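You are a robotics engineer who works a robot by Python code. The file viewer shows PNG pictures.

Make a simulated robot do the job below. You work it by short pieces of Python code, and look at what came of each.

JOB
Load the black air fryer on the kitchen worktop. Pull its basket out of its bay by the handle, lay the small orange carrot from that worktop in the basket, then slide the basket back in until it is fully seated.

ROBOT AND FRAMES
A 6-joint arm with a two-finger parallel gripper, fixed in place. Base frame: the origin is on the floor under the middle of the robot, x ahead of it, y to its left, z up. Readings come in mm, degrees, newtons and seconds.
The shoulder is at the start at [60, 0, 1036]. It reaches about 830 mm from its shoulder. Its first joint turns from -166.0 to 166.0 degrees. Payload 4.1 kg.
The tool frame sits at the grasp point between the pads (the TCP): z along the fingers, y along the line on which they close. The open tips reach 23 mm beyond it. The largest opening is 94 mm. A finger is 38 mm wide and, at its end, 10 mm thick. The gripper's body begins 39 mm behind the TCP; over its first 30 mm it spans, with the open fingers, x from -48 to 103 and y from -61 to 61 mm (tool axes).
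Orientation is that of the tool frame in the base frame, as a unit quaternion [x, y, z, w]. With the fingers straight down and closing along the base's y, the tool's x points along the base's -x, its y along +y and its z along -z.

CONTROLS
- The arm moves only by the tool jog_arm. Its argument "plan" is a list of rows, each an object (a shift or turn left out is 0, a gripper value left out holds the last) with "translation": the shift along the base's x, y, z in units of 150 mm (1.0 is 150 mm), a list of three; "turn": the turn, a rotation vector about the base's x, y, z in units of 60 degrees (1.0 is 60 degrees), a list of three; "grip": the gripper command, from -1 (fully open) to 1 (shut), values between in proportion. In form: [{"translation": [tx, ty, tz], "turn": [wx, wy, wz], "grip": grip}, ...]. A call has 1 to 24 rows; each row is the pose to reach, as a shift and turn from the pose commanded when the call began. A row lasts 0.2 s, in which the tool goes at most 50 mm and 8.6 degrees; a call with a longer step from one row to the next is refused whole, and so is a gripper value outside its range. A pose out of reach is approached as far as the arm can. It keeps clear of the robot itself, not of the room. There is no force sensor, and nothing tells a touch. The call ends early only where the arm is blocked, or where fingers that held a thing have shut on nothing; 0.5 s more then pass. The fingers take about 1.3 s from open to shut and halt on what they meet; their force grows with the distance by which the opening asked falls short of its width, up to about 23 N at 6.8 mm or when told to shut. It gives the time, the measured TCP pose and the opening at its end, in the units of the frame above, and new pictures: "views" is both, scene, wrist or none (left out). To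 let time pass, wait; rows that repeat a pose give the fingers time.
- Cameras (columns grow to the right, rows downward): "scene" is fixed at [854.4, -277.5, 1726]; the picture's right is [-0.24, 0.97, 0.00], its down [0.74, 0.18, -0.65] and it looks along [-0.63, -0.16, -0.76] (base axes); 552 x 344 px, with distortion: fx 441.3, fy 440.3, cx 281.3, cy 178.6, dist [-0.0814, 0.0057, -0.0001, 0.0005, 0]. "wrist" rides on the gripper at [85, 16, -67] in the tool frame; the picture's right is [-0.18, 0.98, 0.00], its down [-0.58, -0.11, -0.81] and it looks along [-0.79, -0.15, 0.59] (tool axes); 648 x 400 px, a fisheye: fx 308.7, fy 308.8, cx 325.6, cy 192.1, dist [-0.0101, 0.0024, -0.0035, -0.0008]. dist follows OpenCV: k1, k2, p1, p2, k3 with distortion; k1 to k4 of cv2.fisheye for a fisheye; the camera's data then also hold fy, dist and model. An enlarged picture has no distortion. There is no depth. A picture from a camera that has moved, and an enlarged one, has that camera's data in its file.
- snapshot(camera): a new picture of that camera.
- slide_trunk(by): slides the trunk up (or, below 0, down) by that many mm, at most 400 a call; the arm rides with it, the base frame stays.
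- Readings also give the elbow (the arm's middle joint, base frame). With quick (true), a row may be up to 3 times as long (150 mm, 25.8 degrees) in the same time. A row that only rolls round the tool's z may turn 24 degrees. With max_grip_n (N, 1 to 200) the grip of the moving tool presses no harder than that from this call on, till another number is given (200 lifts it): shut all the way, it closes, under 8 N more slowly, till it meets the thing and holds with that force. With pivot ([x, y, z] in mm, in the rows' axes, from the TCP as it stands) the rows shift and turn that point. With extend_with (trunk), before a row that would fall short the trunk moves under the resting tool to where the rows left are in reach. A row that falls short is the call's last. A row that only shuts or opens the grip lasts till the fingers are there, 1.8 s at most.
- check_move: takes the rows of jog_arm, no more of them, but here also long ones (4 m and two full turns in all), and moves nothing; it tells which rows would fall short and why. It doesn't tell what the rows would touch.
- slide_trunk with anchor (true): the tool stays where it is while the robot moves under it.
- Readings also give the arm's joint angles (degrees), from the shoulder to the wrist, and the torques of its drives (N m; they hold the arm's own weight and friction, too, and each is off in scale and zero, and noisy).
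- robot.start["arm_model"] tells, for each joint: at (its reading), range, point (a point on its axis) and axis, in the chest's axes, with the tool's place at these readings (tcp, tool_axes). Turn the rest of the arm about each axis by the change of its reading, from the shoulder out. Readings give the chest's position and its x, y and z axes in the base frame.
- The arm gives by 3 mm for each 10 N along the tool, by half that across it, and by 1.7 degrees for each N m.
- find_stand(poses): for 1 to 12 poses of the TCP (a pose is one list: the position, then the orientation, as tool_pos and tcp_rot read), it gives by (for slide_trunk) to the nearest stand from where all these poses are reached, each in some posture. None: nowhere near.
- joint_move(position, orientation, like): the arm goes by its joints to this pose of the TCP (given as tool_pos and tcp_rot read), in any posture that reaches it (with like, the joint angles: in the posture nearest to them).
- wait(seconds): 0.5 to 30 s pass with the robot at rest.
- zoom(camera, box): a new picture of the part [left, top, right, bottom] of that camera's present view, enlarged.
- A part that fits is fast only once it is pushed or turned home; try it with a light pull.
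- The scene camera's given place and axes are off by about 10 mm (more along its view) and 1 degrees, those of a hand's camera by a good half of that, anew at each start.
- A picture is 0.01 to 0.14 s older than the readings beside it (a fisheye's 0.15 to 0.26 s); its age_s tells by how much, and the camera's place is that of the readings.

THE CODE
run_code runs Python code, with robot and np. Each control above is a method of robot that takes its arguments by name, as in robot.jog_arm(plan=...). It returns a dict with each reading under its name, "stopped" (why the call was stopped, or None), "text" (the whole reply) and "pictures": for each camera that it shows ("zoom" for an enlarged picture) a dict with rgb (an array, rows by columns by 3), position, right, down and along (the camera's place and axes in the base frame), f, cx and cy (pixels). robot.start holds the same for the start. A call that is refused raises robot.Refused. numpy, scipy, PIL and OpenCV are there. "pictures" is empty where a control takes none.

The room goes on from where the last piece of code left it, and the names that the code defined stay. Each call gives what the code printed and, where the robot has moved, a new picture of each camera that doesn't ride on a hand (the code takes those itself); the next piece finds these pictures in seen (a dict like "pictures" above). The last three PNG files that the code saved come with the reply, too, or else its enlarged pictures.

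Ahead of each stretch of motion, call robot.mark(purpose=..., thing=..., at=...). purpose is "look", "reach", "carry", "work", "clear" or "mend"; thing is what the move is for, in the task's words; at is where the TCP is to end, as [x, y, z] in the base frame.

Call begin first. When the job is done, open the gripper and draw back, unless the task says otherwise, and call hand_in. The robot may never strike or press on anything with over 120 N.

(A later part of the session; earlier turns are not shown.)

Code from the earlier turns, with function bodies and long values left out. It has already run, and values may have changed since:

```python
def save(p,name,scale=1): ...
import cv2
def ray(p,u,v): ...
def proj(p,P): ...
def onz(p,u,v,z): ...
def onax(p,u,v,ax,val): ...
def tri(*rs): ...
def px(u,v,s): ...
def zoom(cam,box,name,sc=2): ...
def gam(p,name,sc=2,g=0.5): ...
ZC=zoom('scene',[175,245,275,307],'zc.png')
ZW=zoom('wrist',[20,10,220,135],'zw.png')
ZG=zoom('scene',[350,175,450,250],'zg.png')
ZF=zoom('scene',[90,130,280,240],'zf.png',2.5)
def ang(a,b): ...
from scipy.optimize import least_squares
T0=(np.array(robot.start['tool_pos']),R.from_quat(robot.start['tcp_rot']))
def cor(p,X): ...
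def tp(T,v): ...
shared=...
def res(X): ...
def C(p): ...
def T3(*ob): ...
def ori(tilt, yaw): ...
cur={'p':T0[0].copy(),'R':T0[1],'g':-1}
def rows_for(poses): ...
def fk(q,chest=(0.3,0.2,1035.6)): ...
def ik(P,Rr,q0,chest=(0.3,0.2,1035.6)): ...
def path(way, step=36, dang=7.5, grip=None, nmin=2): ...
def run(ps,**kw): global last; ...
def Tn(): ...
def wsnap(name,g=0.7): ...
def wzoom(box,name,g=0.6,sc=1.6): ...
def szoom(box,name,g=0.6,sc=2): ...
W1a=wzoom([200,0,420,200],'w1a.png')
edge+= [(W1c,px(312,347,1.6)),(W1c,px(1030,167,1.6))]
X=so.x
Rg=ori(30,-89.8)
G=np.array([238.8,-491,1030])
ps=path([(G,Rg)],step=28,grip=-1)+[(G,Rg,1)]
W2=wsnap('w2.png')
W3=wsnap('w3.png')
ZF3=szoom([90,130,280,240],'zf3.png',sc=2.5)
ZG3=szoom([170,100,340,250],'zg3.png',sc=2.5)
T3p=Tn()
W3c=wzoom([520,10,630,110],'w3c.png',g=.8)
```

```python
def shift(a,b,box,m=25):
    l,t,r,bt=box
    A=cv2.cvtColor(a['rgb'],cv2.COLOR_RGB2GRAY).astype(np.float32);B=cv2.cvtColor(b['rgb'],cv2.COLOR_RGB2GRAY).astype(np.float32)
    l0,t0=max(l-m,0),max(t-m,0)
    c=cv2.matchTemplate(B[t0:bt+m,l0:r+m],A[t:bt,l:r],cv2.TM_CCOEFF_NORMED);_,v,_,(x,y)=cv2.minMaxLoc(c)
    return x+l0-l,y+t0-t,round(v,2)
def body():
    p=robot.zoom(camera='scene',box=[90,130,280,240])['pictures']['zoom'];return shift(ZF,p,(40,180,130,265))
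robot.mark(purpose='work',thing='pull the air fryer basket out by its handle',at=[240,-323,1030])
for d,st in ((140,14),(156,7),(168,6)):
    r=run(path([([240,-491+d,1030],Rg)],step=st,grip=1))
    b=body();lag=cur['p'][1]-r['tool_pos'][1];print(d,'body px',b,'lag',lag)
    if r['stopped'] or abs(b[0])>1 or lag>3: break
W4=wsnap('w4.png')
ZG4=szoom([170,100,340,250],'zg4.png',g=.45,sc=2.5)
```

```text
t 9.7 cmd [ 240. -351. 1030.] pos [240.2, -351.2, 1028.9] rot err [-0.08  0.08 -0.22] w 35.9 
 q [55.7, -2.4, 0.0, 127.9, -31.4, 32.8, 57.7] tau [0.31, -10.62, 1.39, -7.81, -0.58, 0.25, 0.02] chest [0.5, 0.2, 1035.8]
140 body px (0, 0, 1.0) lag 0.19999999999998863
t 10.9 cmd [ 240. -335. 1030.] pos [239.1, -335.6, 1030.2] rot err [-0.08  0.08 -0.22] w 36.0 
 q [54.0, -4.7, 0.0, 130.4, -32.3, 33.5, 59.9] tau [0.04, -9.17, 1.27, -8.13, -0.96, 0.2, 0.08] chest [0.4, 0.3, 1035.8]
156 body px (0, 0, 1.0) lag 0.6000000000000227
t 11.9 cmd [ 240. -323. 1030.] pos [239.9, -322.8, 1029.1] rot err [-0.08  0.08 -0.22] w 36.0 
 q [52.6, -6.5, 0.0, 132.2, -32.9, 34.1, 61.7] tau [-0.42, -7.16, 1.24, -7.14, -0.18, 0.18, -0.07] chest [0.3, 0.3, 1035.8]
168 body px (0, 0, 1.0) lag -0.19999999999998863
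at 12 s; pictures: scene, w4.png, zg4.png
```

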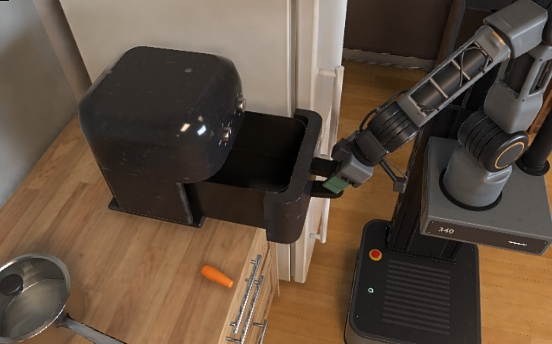

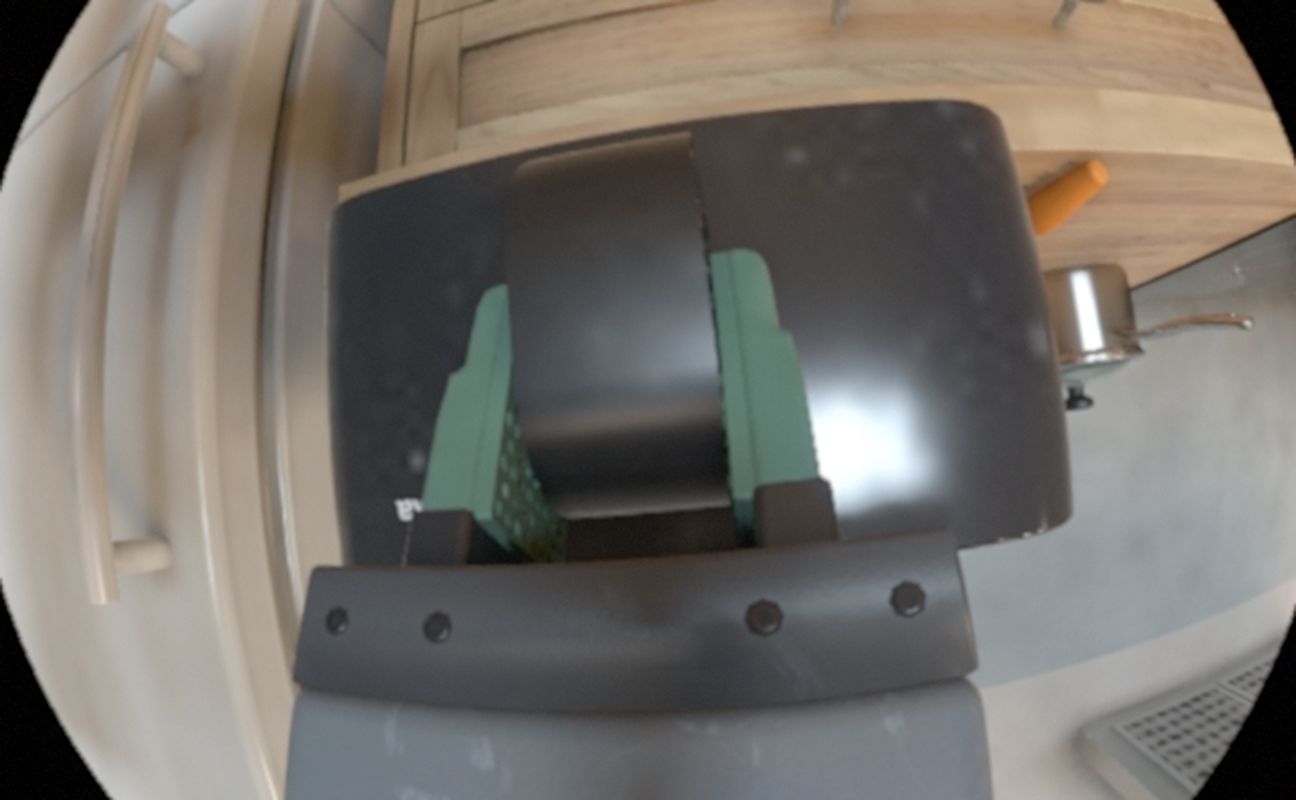

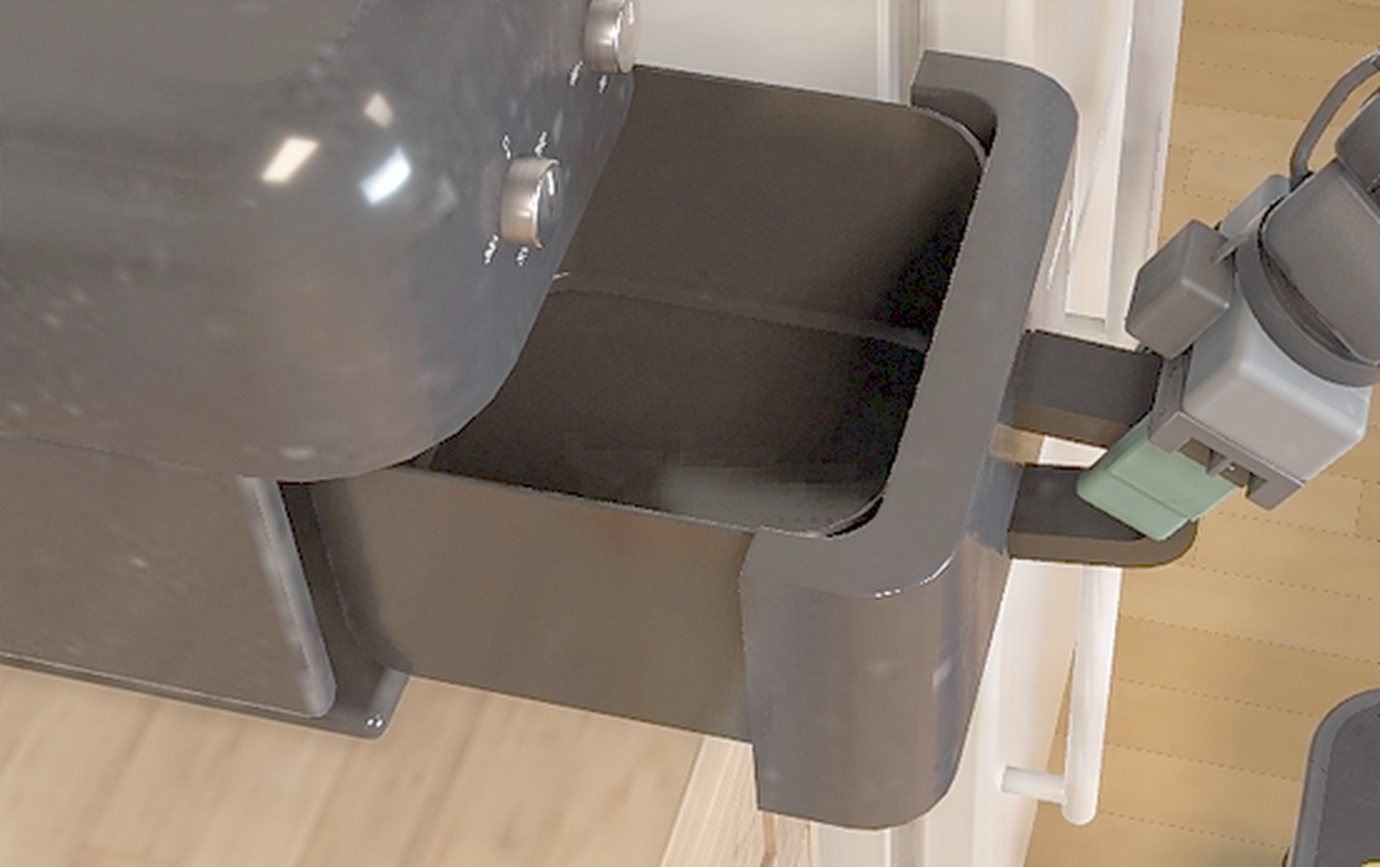

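```python
T4=Tn()
ZR=szoom([170,170,250,235],'zr.png',g=.45,sc=2.5)
print('handle corner',onax(C(ZG4),*px(1013,396,2.5),0,256),onax(C(ZG4),*px(1028,331,2.5),0,220.8))
for uv in [(741,575),(755,533),(885,505),(935,330),(995,120),(912,85),(925,51),(1075,125),(960,520)]:
    print(uv,onz(C(ZG4),*px(*uv,2.5),1076).round())
for z in (1060,1065,1070): print(z,'tub rim',onz(C(ZG4),*px(600,502,2.5),z).round(),onz(C(ZG4),*px(800,88,2.5),z).round())
print('tub bottom',[onax(C(ZG4),*px(*uv,2.5),0,345).round() for uv in [(410,677),(745,740),(385,665),(350,620),(315,500)]])
print('floor far edge',[onax(C(ZG4),*px(750,312,2.5),0,x).round() for x in (130,135,140,145)])
d=np.abs(W4['rgb'].astype(int)-W3['rgb'].astype(int)).clip(0,80)*3
save(d.astype(np.uint8),'d.png',2)
print(shift(W2,W4,(380,40,520,100)),shift(W3,W4,(380,60,420,100)),shift(W2,W4,(190,220,212,265)))
ZI=szoom([215,105,325,200],'zi.png',g=.35,sc=2.5)
```

```text
handle corner [ 256.    -377.302 1053.355] [ 220.8   -378.761 1050.763]
(741, 575) [ 374. -444. 1076.]
(755, 533) [ 356. -444. 1076.]
(885, 505) [ 334. -406. 1076.]
(935, 330) [ 252. -407. 1076.]
(995, 120) [ 138. -409. 1076.]
(912, 85) [ 125. -444. 1076.]
(925, 51) [ 104. -444. 1076.]
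(1075, 125) [ 134. -379. 1076.]
(960, 520) [ 335. -380. 1076.]
1060 tub rim [ 342. -504. 1060.] [ 119. -492. 1060.]
1065 tub rim [ 346. -502. 1065.] [ 124. -490. 1065.]
1070 tub rim [ 350. -500. 1070.] [ 130. -488. 1070.]
tub bottom [array([ 345., -591.,  935.]), array([ 345., -458.,  937.]), array([ 345., -601.,  940.]), array([ 345., -611.,  965.]), array([ 345., -612., 1035.])]
floor far edge [array([ 130., -515.,  939.]), array([ 135., -513.,  944.]), array([ 140., -512.,  949.]), array([ 145., -510.,  955.])]
(6, 13, 0.8) (0, 0, 0.94) (1, 0, 0.97)
at 12 s; pictures: zr.png, d.png, zi.png
```

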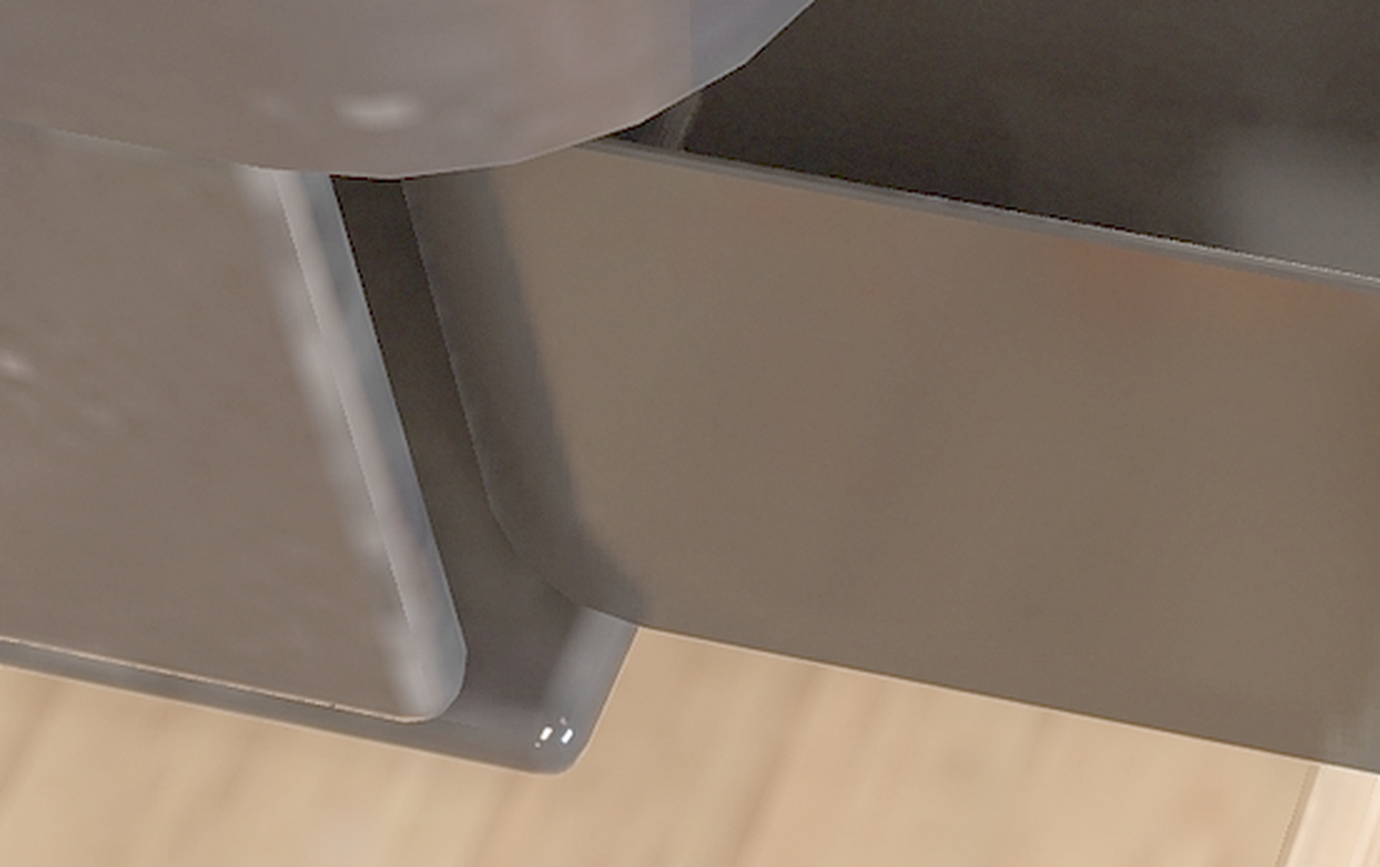

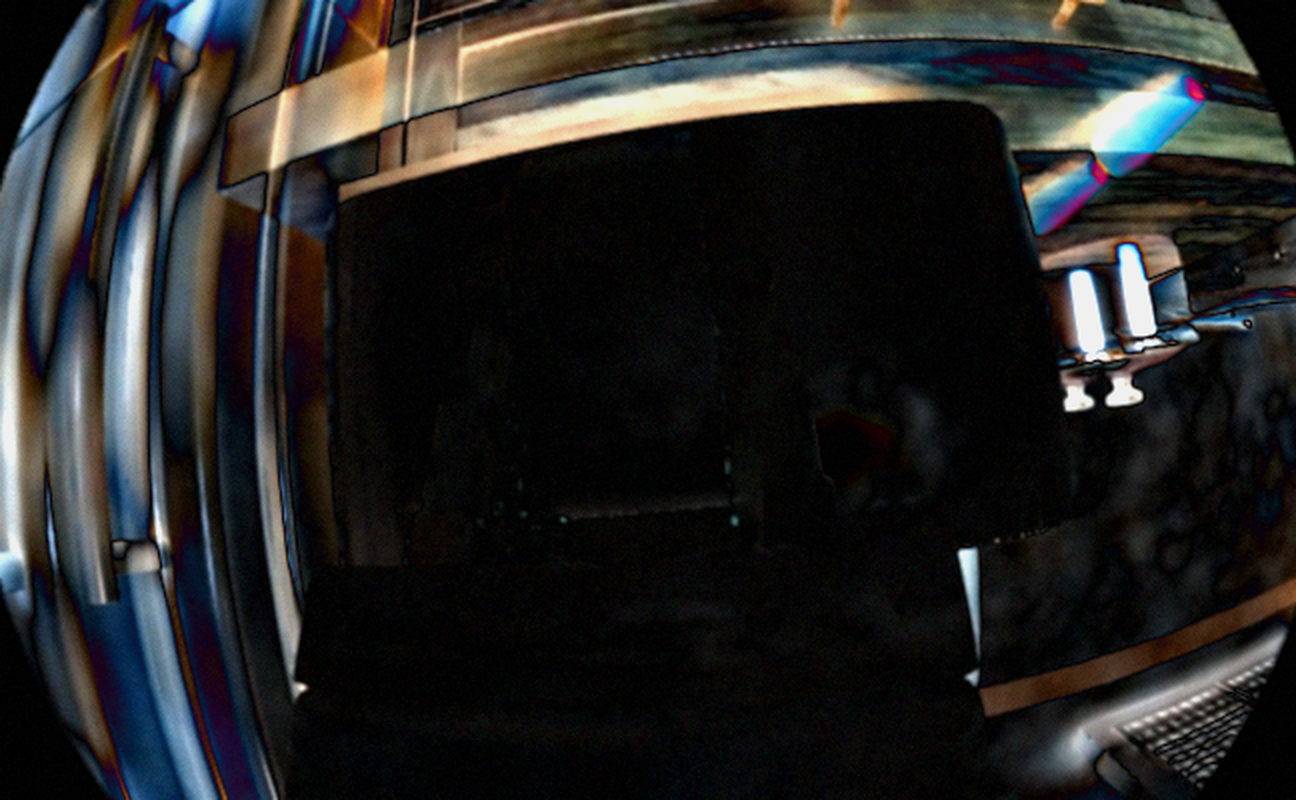

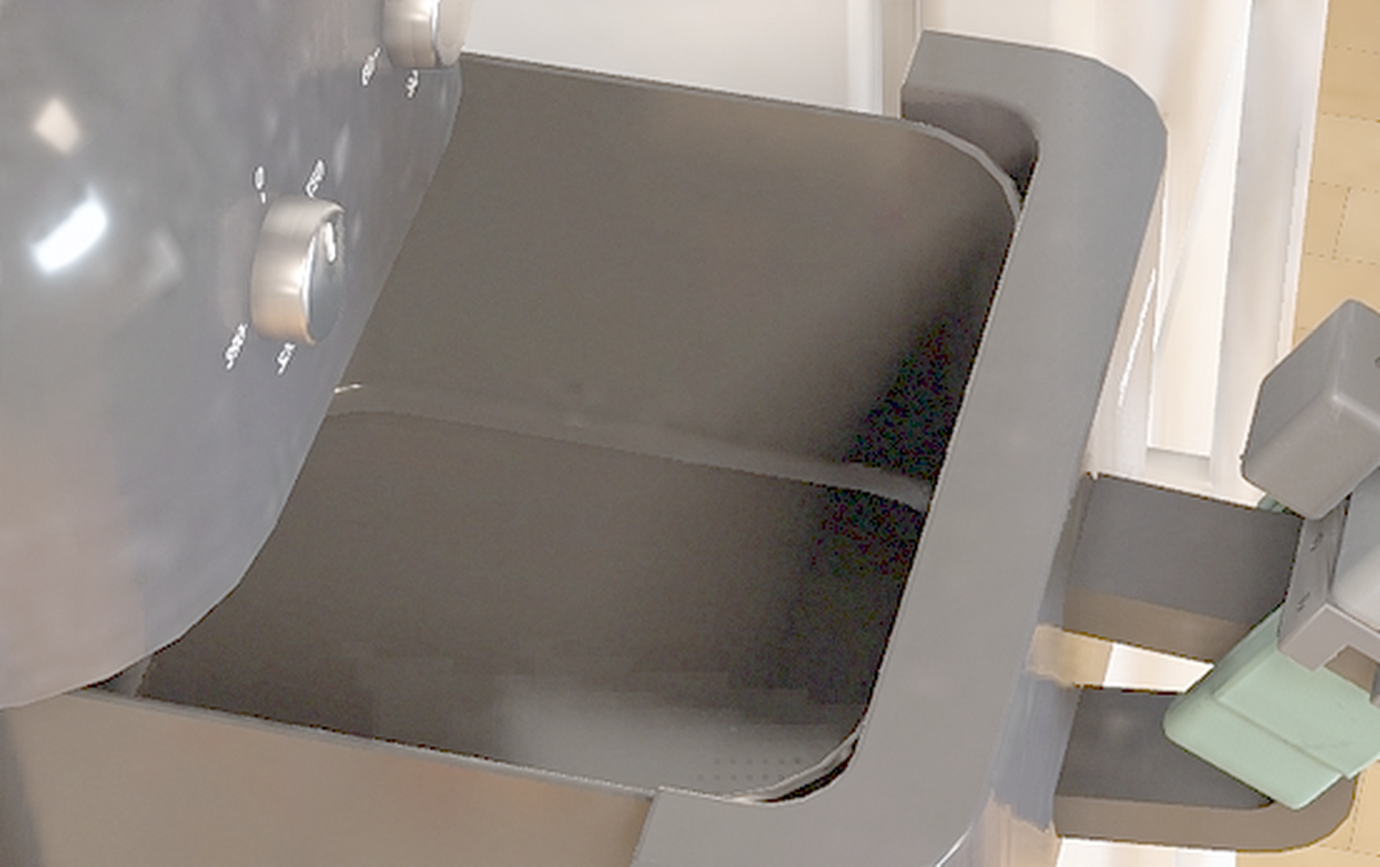

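```python
for n,uv,x in [('rail L',(255,325),22),('rail R',(860,440),22),('body L',(272,250),22),('body R',(893,362),22),('body top L',(290,140),22),('body top R',(940,240),22),('disc L',(398,30),0),('disc R',(880,70),0)]:
    print(n,T0[1].inv().apply(onax(C(ZG),*px(*uv,2),0,427.4+x)-T0[0]).round())
def mask(p):
    h=cv2.cvtColor(p['rgb'],cv2.COLOR_RGB2HSV);m=((h[...,1]>190)&(h[...,0]<22)&(h[...,2]>90)).astype(np.uint8)
    n,l,st,c=cv2.connectedComponentsWithStats(m);i=1+np.argmax(st[1:,4]);m=(l==i).astype(np.uint8)
    hull=cv2.convexHull(cv2.findNonZero(m));M=cv2.moments(hull);return hull,(M['m10']/M['m00'],M['m01']/M['m00'])
ob=[(p,mask(p)[1]) for p in (ZC,ZW)]
print([o[1] for o in ob],T3(*ob))
print('tip',T3(*shared['tip'],(W3c,px(614,790,1.6)),(W4,px(1098,172,2))))
fat=T3((ZC,px(320,258,2)),(ZW,px(752,1175,2)),(W3c,px(368,945,1.6)));print('fat',fat)
tipc=onz(C(ZC),*px(626,435,2),917);fatc=onz(C(ZC),*px(320,258,2),922);print(tipc,fatc,ang(fatc,tipc),np.linalg.norm(tipc-fatc))
print('dia',np.linalg.norm(np.array([440,250])-[372,374])/2/ZC['f']*((fatc-ZC['position'])@ZC['along']))
Rc=ori(0,-104)
q=np.array(last['joint angles'])
for P,Rr in (([240,-295,1090],Rg),([400,-350,1120],ori(15,-97)),([470,-520,1020],Rc),([470,-520,934],Rc),([470,-500,1130],Rc),([268,-455,1130],ori(0,0)),([268,-475,970],ori(0,0))):
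    q=ik(P,Rr,q);pts=fk(q)[2];print(P,q.round(),pts[3].round(),pts[4].round(),pts[5].round())
```

```text
rail L [-22. -47. -37.]
rail R [-22.  48. -36.]
body L [-22. -47. -57.]
body R [-22.  48. -57.]
body top L [-22. -48. -84.]
body top R [-22.  48. -87.]
disc L [  0. -34. -88.]
disc R [  0.  36. -97.]
[(229.72134214417187, 171.61125192359916), (411.5476675395209, 588.4159635340898)] (array([ 469.9, -525.2,  922.4]), [0.9, 0.9])
tip (array([ 479.4, -490.7,  917.6]), [0.8, 1.5, 1.4, 2.1])
fat (array([ 460.5, -556. ,  924.6]), [0.8, 1.2, 0.5])
[ 478.526 -490.196  917.   ] [ 459.67  -556.183  922.   ] 74.1 68.81021387129266
dia 26.561712160660797
[240, -295, 1090] [ 49. -16.  -0. 129. -27.  46.  56.] [  28.   37. 1346.] [ 102.  -48. 1336.] [ 240. -206. 1243.]
[400, -350, 1120] [ 41.  17.  -0.  85. -13.  70.  59.] [ 153.  -82. 1325.] [ 238. -156. 1338.] [ 406. -305. 1291.]
[470, -520, 1020] [52. 69. -0. 13. -0. 94. 52.] [ 249. -239. 1111.] [ 312. -319. 1162.] [ 452. -498. 1193.]
[470, -520, 934] [52. 77.  0. 13. -0. 88. 52.] [ 253. -245. 1071.] [ 320. -330. 1108.] [ 462. -509. 1110.]
[470, -500, 1130] [ 51.  60.   0.  13.  -0. 100.  53.] [ 243. -223. 1160.] [ 302. -294. 1227.] [ 440. -464. 1295.]
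[268, -455, 1130] [ 65.  85.  -0. -46.  -0. 141. -65.] [ 191. -286. 1024.] [ 208. -322. 1130.] [ 268. -455. 1307.]
[268, -475, 970] [ 66. 109.  -0. -59.  -0. 130. -66.] [ 174. -260.  902.] [ 198. -315.  999.] [ 268. -475. 1147.]
at 12 s; pictures: none, as the robot has not moved
```

```python
def boxpts(x0,x1,y0,y1,z0,z1,s=8):
    g=np.stack(np.meshgrid(*[np.linspace(a,b,max(2,int((b-a)/s)+1)) for a,b in((x0,x1),(y0,y1),(z0,z1))]),-1).reshape(-1,3);return g
def cyl(a,b,r):
    a=np.array(a,float);b=np.array(b,float);d=(b-a)/np.linalg.norm(b-a);u=np.cross(d,[.3,.5,.8]);u/=np.linalg.norm(u);v=np.cross(d,u)
    return np.array([a+(b-a)*t+r*(np.cos(w)*u+np.sin(w)*v) for t in np.linspace(0,1,max(3,int(np.linalg.norm(b-a)/12))) for w in np.linspace(0,2*np.pi,20,endpoint=False)])
def parts(P,Rr,w,q):
    T=(np.array(P,float),Rr);pts=fk(q)[2]
    o={'fing':np.r_[boxpts(-19,19,w/2,w/2+13,-39,23),boxpts(-19,19,-w/2-13,-w/2,-39,23)],'body':boxpts(-28,28,-49,49,-92,-38),'box':boxpts(-52,-25,-20,20,-95,-50),'cam':boxpts(70,113,-2,40,-108,-55),'disc':cyl([0,0,-90],[0,0,-150],40)}
    o={k:tp(T,v) for k,v in o.items()}
    f=pts[5]-pts[4];a=np.cross(f,Rr.apply([0,0,1]));a/=np.linalg.norm(a)
    o['wrist']=cyl(pts[5]-48*a,pts[5]+48*a,42);o['fore']=cyl(pts[4],pts[5],40);o['upper']=cyl(pts[1],pts[3],55)
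    return o
def obst(d):
    return {'counter':(45,900,-1100,-480,0,909),'fryer':(104,374,-835,-545,1076,1235),'fryerlow':(104,374,-835,-600,909,1076),'k1':(178,210,-545,-532,1123,1157),'k2':(267,299,-545,-532,1123,1157),
    'panel':(104,375,-577+d,-545+d,936,1077),'sideL':(104,131,-780+d,-570+d,936,1077),'sideR':(346,354,-780+d,-570+d,936,1072),'panelR':(346,375,-613+d,-570+d,936,1077),'floor':(130,350,-780+d,-570+d,936,943),'handle':(221,257,-545+d,-474+d,961,1053),'fridge':(-700,45,-1100,-340,0,1800)}
def clear(ps,w,d=168,skip=()):
    q=np.array(last['joint angles']);ob=obst(d)
    for P,Rr,g in ps:
        q=ik(P,Rr,q);out=[]
        for k,v in parts(P,Rr,w,q).items():
            for n,b in ob.items():
                if (k,n) in skip: continue
                lo=np.array(b[0::2]);hi=np.array(b[1::2]);out.append((round(float(np.linalg.norm(np.maximum(0,np.maximum(lo-v,v-hi)),axis=1).min())),k,n))
        print(np.round(P),q.round()[[0,1,3,4,5,6]],sorted(out)[:3])
Rc=ori(20,-106);GC=np.array([465.3,-537,940]);HC=GC-Rc.apply([0,0,1])*65
way=[([241,-292,1078],Rg),([380,-305,1090],ori(26,-96)),([468,-420,1060],ori(22,-103)),(HC,Rc)]
ps=path(way,step=40,grip=-.25);clear(ps+[(GC,Rc,0)],59)
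print(robot.check_move(plan=rows_for(ps+[(GC,Rc,0)]))['text'])
```

```text
[ 240. -309. 1050.] [ 51. -10. 132. -31.  38.  60.] [(10, 'fing', 'handle'), (34, 'body', 'handle'), (39, 'fing', 'panel')]
[ 241. -293. 1075.] [ 49. -15. 131. -28.  44.  59.] [(10, 'fing', 'handle'), (56, 'fing', 'panel'), (64, 'body', 'handle')]
[ 253. -293. 1082.] [ 47. -13. 129. -28.  47.  61.] [(10, 'fing', 'handle'), (56, 'fing', 'panel'), (70, 'body', 'handle')]
[ 291. -295. 1087.] [ 42.  -8. 122. -28.  50.  66.] [(13, 'fing', 'handle'), (52, 'fing', 'panel'), (74, 'body', 'handle')]
[ 339. -299. 1089.] [ 38.  -0. 114. -28.  54.  71.] [(42, 'fing', 'handle'), (47, 'fing', 'panel'), (72, 'fing', 'panelR')]
[ 378. -305. 1090.] [ 35.   7. 105. -27.  58.  74.] [(48, 'fing', 'panel'), (73, 'fing', 'panelR'), (74, 'fing', 'sideR')]
[ 407. -319. 1088.] [ 34.  13.  98. -26.  60.  74.] [(35, 'fing', 'panel'), (60, 'fing', 'panelR'), (62, 'fing', 'sideR')]
[ 434. -348. 1081.] [ 36.  21.  88. -24.  63.  73.] [(17, 'fing', 'panel'), (37, 'fing', 'panelR'), (49, 'fing', 'sideR')]
[ 457. -383. 1072.] [ 38.  29.  77. -23.  65.  72.] [(35, 'fing', 'panel'), (35, 'fing', 'panelR'), (49, 'body', 'panel')]
[ 468. -416. 1061.] [ 40.  36.  67. -21.  68.  70.] [(45, 'fing', 'panelR'), (50, 'fing', 'panel'), (51, 'body', 'panel')]
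[ 470. -447. 1048.] [ 42.  42.  60. -20.  69.  67.] [(47, 'body', 'panelR'), (50, 'fing', 'panelR'), (52, 'body', 'panel')]
[ 471. -478. 1029.] [ 44.  49.  51. -19.  71.  65.] [(52, 'body', 'panelR'), (58, 'fing', 'panelR'), (61, 'body', 'panel')]
[ 471. -503. 1011.] [ 46.  55.  42. -18.  73.  63.] [(59, 'body', 'panelR'), (66, 'body', 'fryer'), (66, 'fing', 'panelR')]
[ 471. -516. 1001.] [ 47.  60.  36. -18.  75.  62.] [(62, 'body', 'fryer'), (63, 'body', 'panelR'), (64, 'fing', 'counter')]
[ 465. -537.  940.] [ 49.  66.  34. -18.  70.  62.] [(3, 'fing', 'counter'), (16, 'fore', 'panel'), (20, 'fore', 'panelR')]
every row is in reach
at 12 s; pictures: scene
```

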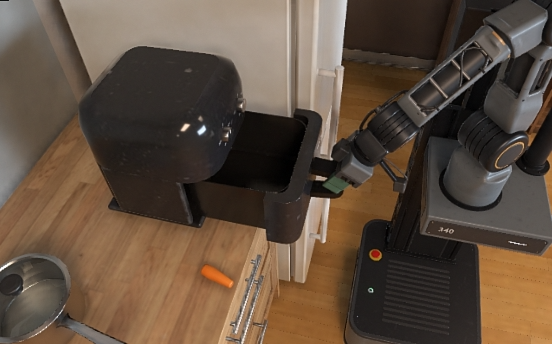

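```python
robot.mark(purpose='clear',thing='air fryer basket handle',at=[241,-285,1090])
run([(cur['p'],Rg,-.25)])
p=robot.zoom(camera='scene',box=[170,100,340,250])['pictures']['zoom'];s=shift(ZG4,p,(285,205,385,335));print('basket shift',s)
if abs(s[0])<=2 and abs(s[1])<=2 and s[2]>.8:
    robot.mark(purpose='reach',thing='small orange carrot',at=GC.tolist())
    way=[([241,-285,1090],Rg),([395,-305,1102],ori(26,-96)),([470,-420,1065],ori(22,-103)),(HC,Rc)]
    run(path(way,step=40,grip=-.25))
T5=Tn()
W5=wsnap('w5.png',g=.9)
ZG5=szoom([170,150,400,300],'zg5.png',g=.6,sc=2.5)
```

```text
t 12.6 cmd [ 240. -323. 1030.] pos [239.5, -323.0, 1030.8] rot err [-0.08  0.08 -0.22] w 58.8 
 q [52.5, -6.5, 0.0, 132.1, -32.8, 34.2, 61.6] tau [-1.04, -7.24, 1.44, -7.61, -0.34, -0.25, 0.05] chest [0.4, -0.0, 1035.1]
basket shift (0, 0, 1.0)
t 16.1 cmd [ 471.4 -515.6 1001.1] pos [470.4, -516.8, 1001.6] rot err [ 0.06  0.22 -0.04] w 58.8 
 q [47.0, 59.9, 0.0, 35.1, -17.8, 75.2, 62.0] tau [-1.0, -24.76, 1.24, -9.03, -0.42, -0.19, 0.0] chest [0.2, 0.2, 1035.1]
at 16 s; pictures: scene, w5.png, zg5.png
```

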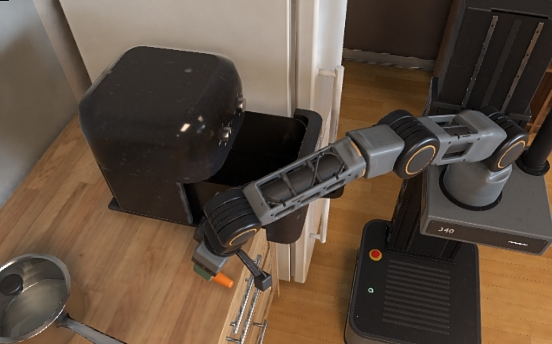

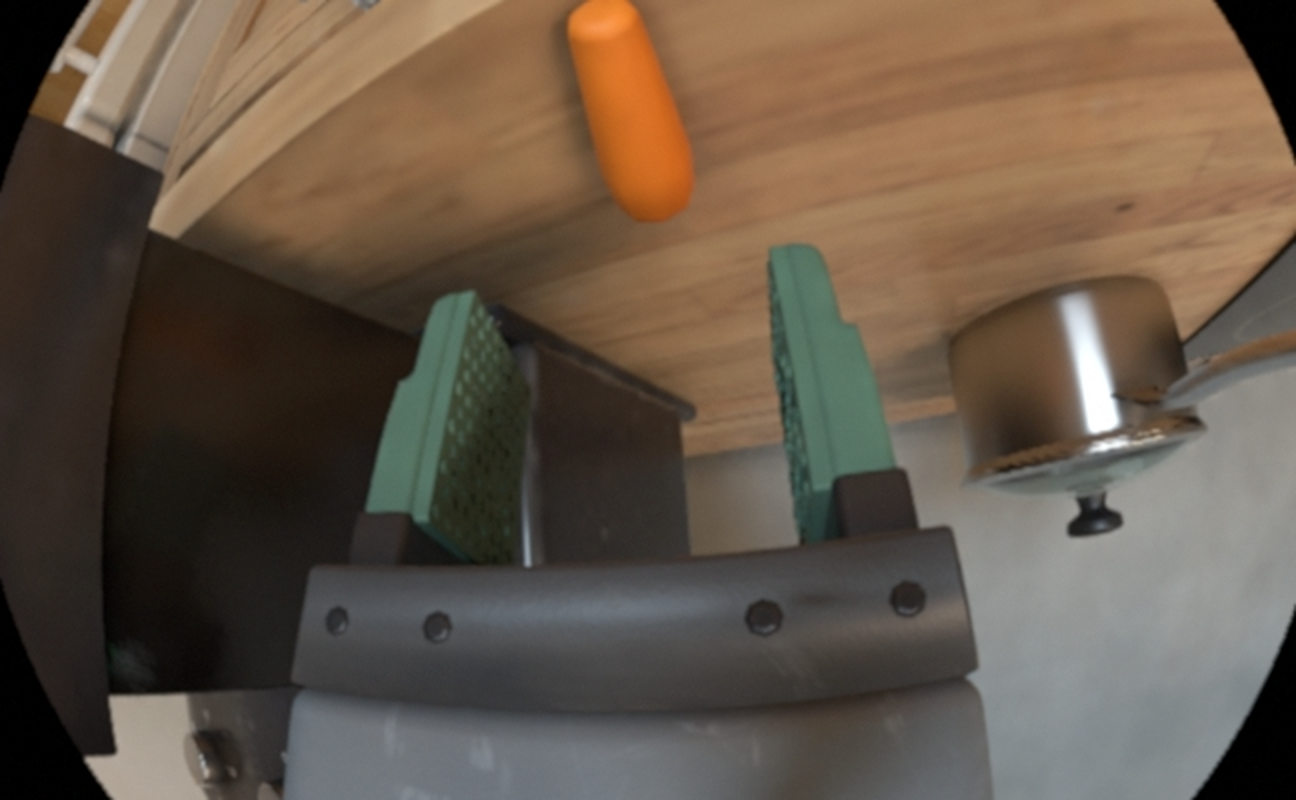

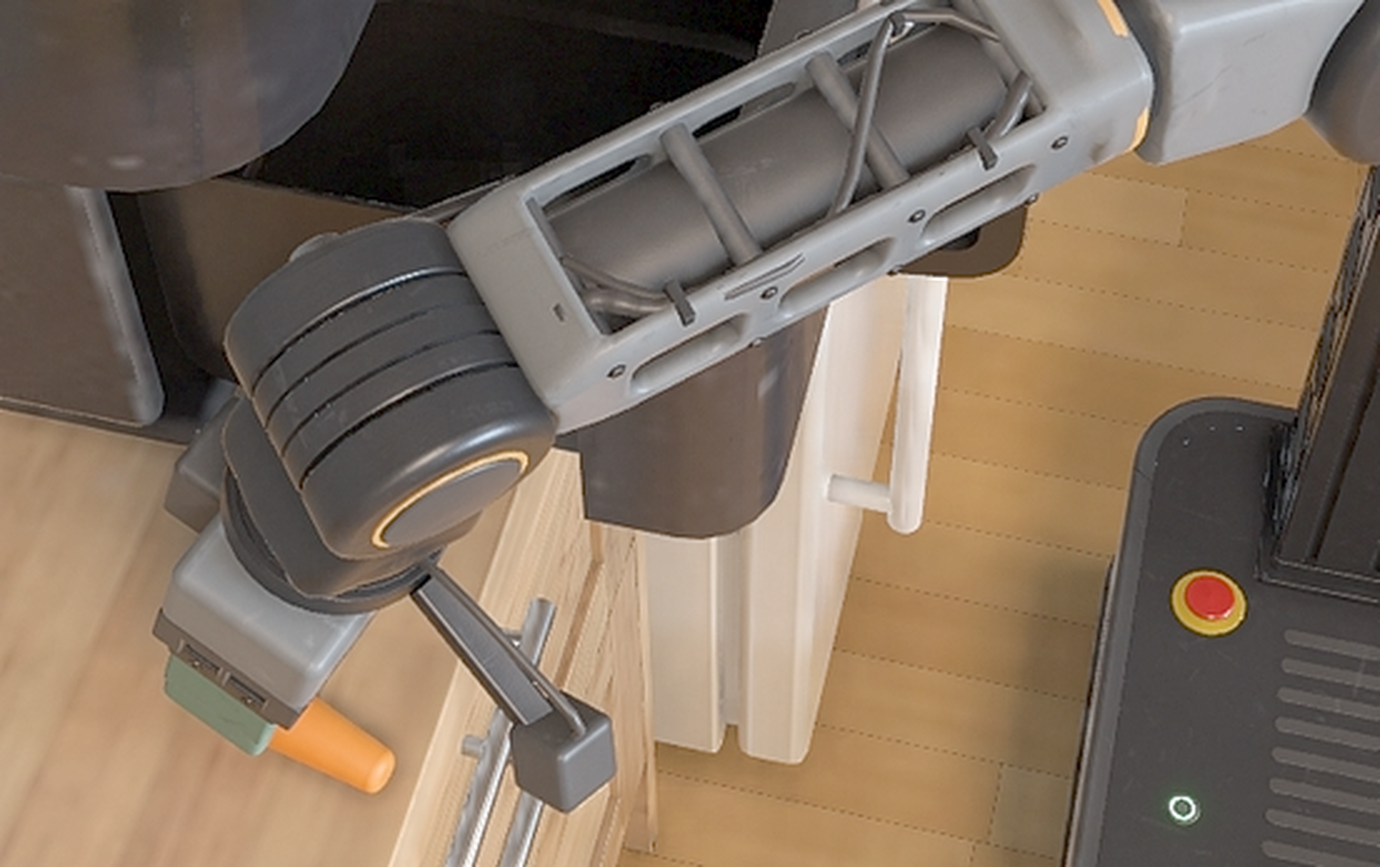

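```python
W5a=wzoom([240,0,400,130],'w5a.png',g=1)
print('tip',T3(shared['tip'][0],(W5,px(599,20,2))), 'pred',2*proj(C(W5),tipc),2*proj(C(W5),fatc))
for uv in [(500,0),(330,115),(180,237)]: print('edge',onax(C(W5),*px(*uv,2),1,-480.5).round(1))
pts=fk(last['joint angles'])[2]
f=pts[5]-pts[4];f/=np.linalg.norm(f);a=np.cross(f,Rc.apply([0,0,1]));a/=np.linalg.norm(a);u=np.cross(a,f)
im=cv2.resize((255*(ZG5['rgb']/255.)**.6).astype(np.uint8),None,fx=2.5,fy=2.5)
for sa in(-1,1):
  for su in(-1,1):
    A=2.5*proj(C(ZG5),pts[4]+sa*33*a+su*28*u);B=2.5*proj(C(ZG5),pts[5]+sa*33*a+su*28*u);cv2.line(im,tuple(A.astype(int)),tuple(B.astype(int)),(255,0,0),1)
for P in cyl(pts[5]-42*a,pts[5]+42*a,40): cv2.circle(im,tuple((2.5*proj(C(ZG5),P)).astype(int)),2,(0,255,0),-1)
save(im,'ov.png')
q=ik(GC,Rc,np.array(last['joint angles']));pts=fk(q)[2]
f=pts[5]-pts[4];L=np.linalg.norm(f);f/=L;a=np.cross(f,Rc.apply([0,0,1]));a/=np.linalg.norm(a);u=np.cross(a,f)
v=pts[4]+boxpts(0,L,-35,35,-30,30,5)@np.array([f,a,u])
for n,b in obst(168).items():
    lo=np.array(b[0::2]);hi=np.array(b[1::2]);print(n,round(float(np.linalg.norm(np.maximum(0,np.maximum(lo-v,v-hi)),axis=1).min())),end='; ')
```

```text
tip (array([ 483. , -487.5,  927.6]), [0.5, 0.5]) pred [587.565   4.206] [646.314 186.866]
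edge [ 461.6 -480.5  913.3]
edge [ 403.2 -480.5  916.2]
edge [ 299.  -480.5  913.3]
counter 160; fryer 82; fryerlow 121; k1 197; k2 132; panel 26; sideL 188; sideR 39; panelR 28; floor 162; handle 86; fridge 254;
at 16 s; pictures: w5a.png, ov.png
```

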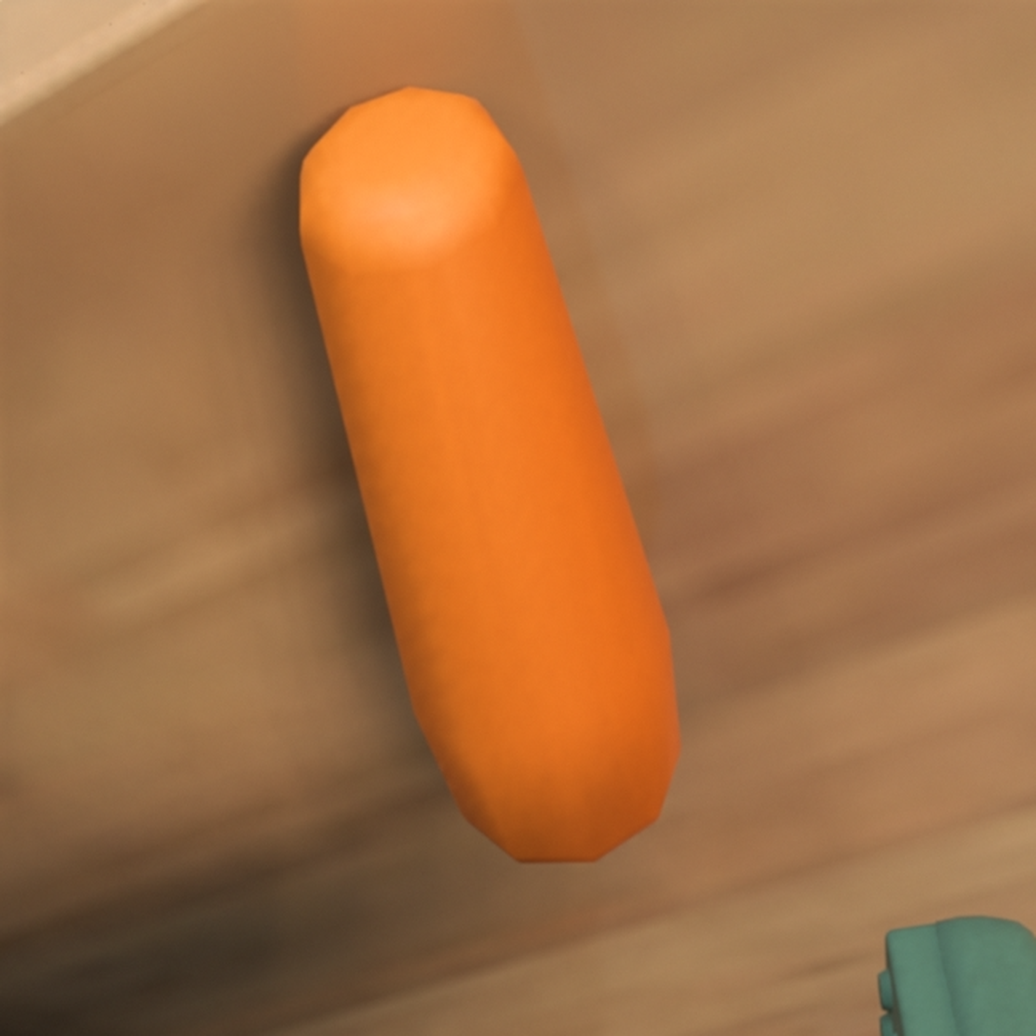

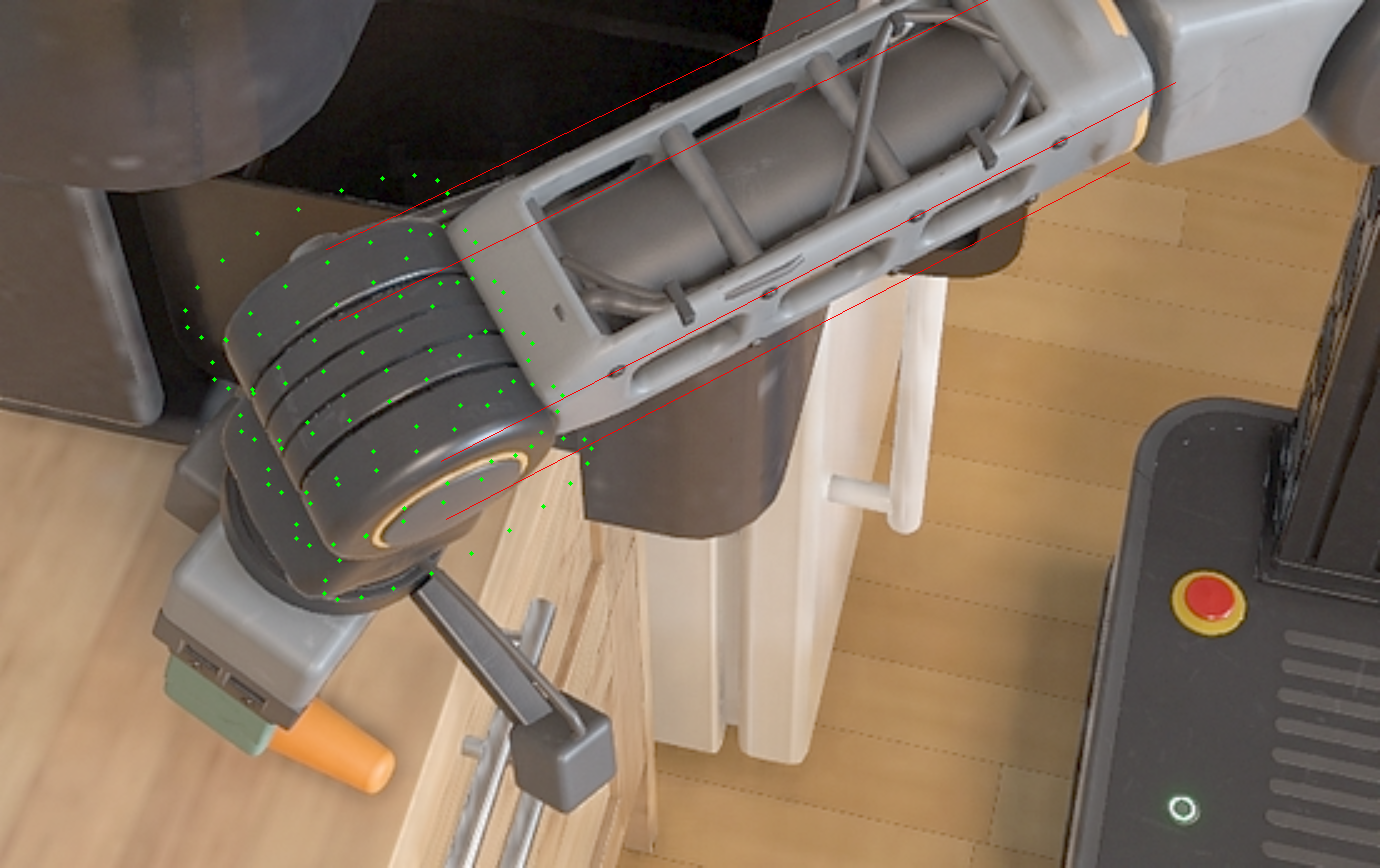

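```python
shared['tip']=[(ZC,px(624,433,2)),(ZW,px(903,1180,2)),(W3c,px(614,790,1.6)),(W4,px(1098,172,2)),(W5a,px(408,168,1.6))]
shared['cc']+=[(W2,px(105,137,2)),(W3,px(219,190,2))]
edge+=[(W5a,px(100,55,1.6)),(W3c,px(0,852,1.6)),(W3c,px(560,738,1.6)),(W3,px(700,50,2)),(W3,px(950,38,2))]
X0=X.copy()
so=least_squares(res,X,loss='soft_l1',f_scale=2);X=so.x;print(X,so.cost)
for k in shared: print(k,T3(*shared[k]))
print('ring',T3((ZC,px(405,312,2)),(W5a,px(543,672,1.6)),(ZW,px(795,1179,2))))
print('fat',T3((ZC,px(324,260,2)),(ZW,px(754,1175,2)),(W3c,px(372,942,1.6)),(W5a,px(563,775,1.6))))
for p,uv in edge: print(onax(C(p),*uv,1,X[13]).round(1) if 'T' in p else onz(C(p),*uv,X[12]).round(1))
o,d1=ray(C(W5a),*px(416,712,1.6));o,d2=ray(C(W5a),*px(669,632,1.6));an=np.arccos(d1@d2);D=13.2/np.sin(an/2);m=(d1+d2)/np.linalg.norm(d1+d2);print('by size',o+D*m)
```

```text
[   0.491    0.194   -0.308   -1.316   -0.32    -0.348   15.041    6.639
    2.428   -0.115   -0.797    0.35   906.015 -482.468   -0.101] 22.8069590864522
tip (array([ 480.3, -493.1,  917.7]), [0.6, 0.8, 0.9, 1.8, 0.4])
b1 (array([ 334.5, -482.4,  795.8]), [0.0, 0.0])
b2 (array([ 334.1, -483.3,  690.4]), [0.0, 0.0])
h1 (array([ 220.1, -545.4, 1052.9]), [0.0, 0.0])
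h2 (array([ 255.6, -545.3, 1052.7]), [0.1, 0.1])
cc (array([  44.3, -482.3,  904.8]), [0.4, 1.5, 0.4, 1.1])
390 (array([ 307.1, -545.6, 1139.8]), [0.1, 0.1])
30 (array([ 193.4, -544.8, 1115.2]), [0.4, 0.4])
Z (array([ 171.4, -544.7, 1049.6]), [0.2, 0.2])
ring (array([ 467.2, -540.1,  924. ]), [1.4, 0.2, 1.2])
fat (array([ 461.3, -557.3,  924.3]), [0.3, 1.7, 1.4, 0.4])
[ 373.9 -481.5  906. ]
[ 523. -483.  906.]
[  46.1 -482.4  906. ]
[ 221.1 -482.5  906.1]
[ 573.  -482.5  905.5]
[  42.4 -482.5  904.9]
[ 201.7 -482.5  906.5]
[ 462.2 -482.5  908.5]
[ 307.1 -482.5  906.1]
[ 460.1 -482.5  906.5]
[ 264.7 -482.5  904.3]
[ 355.2 -482.5  906.8]
by size [ 465.048 -544.74   920.486]
at 16 s; pictures: none, as the robot has not moved
```

```python
GC=np.array([467.2,-539,940.5])
robot.mark(purpose='reach',thing='small orange carrot',at=GC.tolist())
run(path([(GC,Rc)],step=20,grip=-.25)+[(GC,Rc,1)])
T6=Tn()
W6=wsnap('w6.png',g=.9)
ZG6=szoom([170,200,330,310],'zg6.png',g=.7,sc=2.5)
```

```text
t 18.5 cmd [ 467.2 -539.   940.5] pos [466.4, -541.4, 940.4] rot err [0.04 0.09 0.14] w 24.4 
 q [48.7, 68.2, 0.0, 29.8, -17.8, 71.8, 61.2] tau [-0.92, -25.74, 1.05, -9.04, -0.38, -0.16, 0.02] chest [0.4, -0.1, 1035.1]
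at 19 s; pictures: scene, w6.png, zg6.png
```

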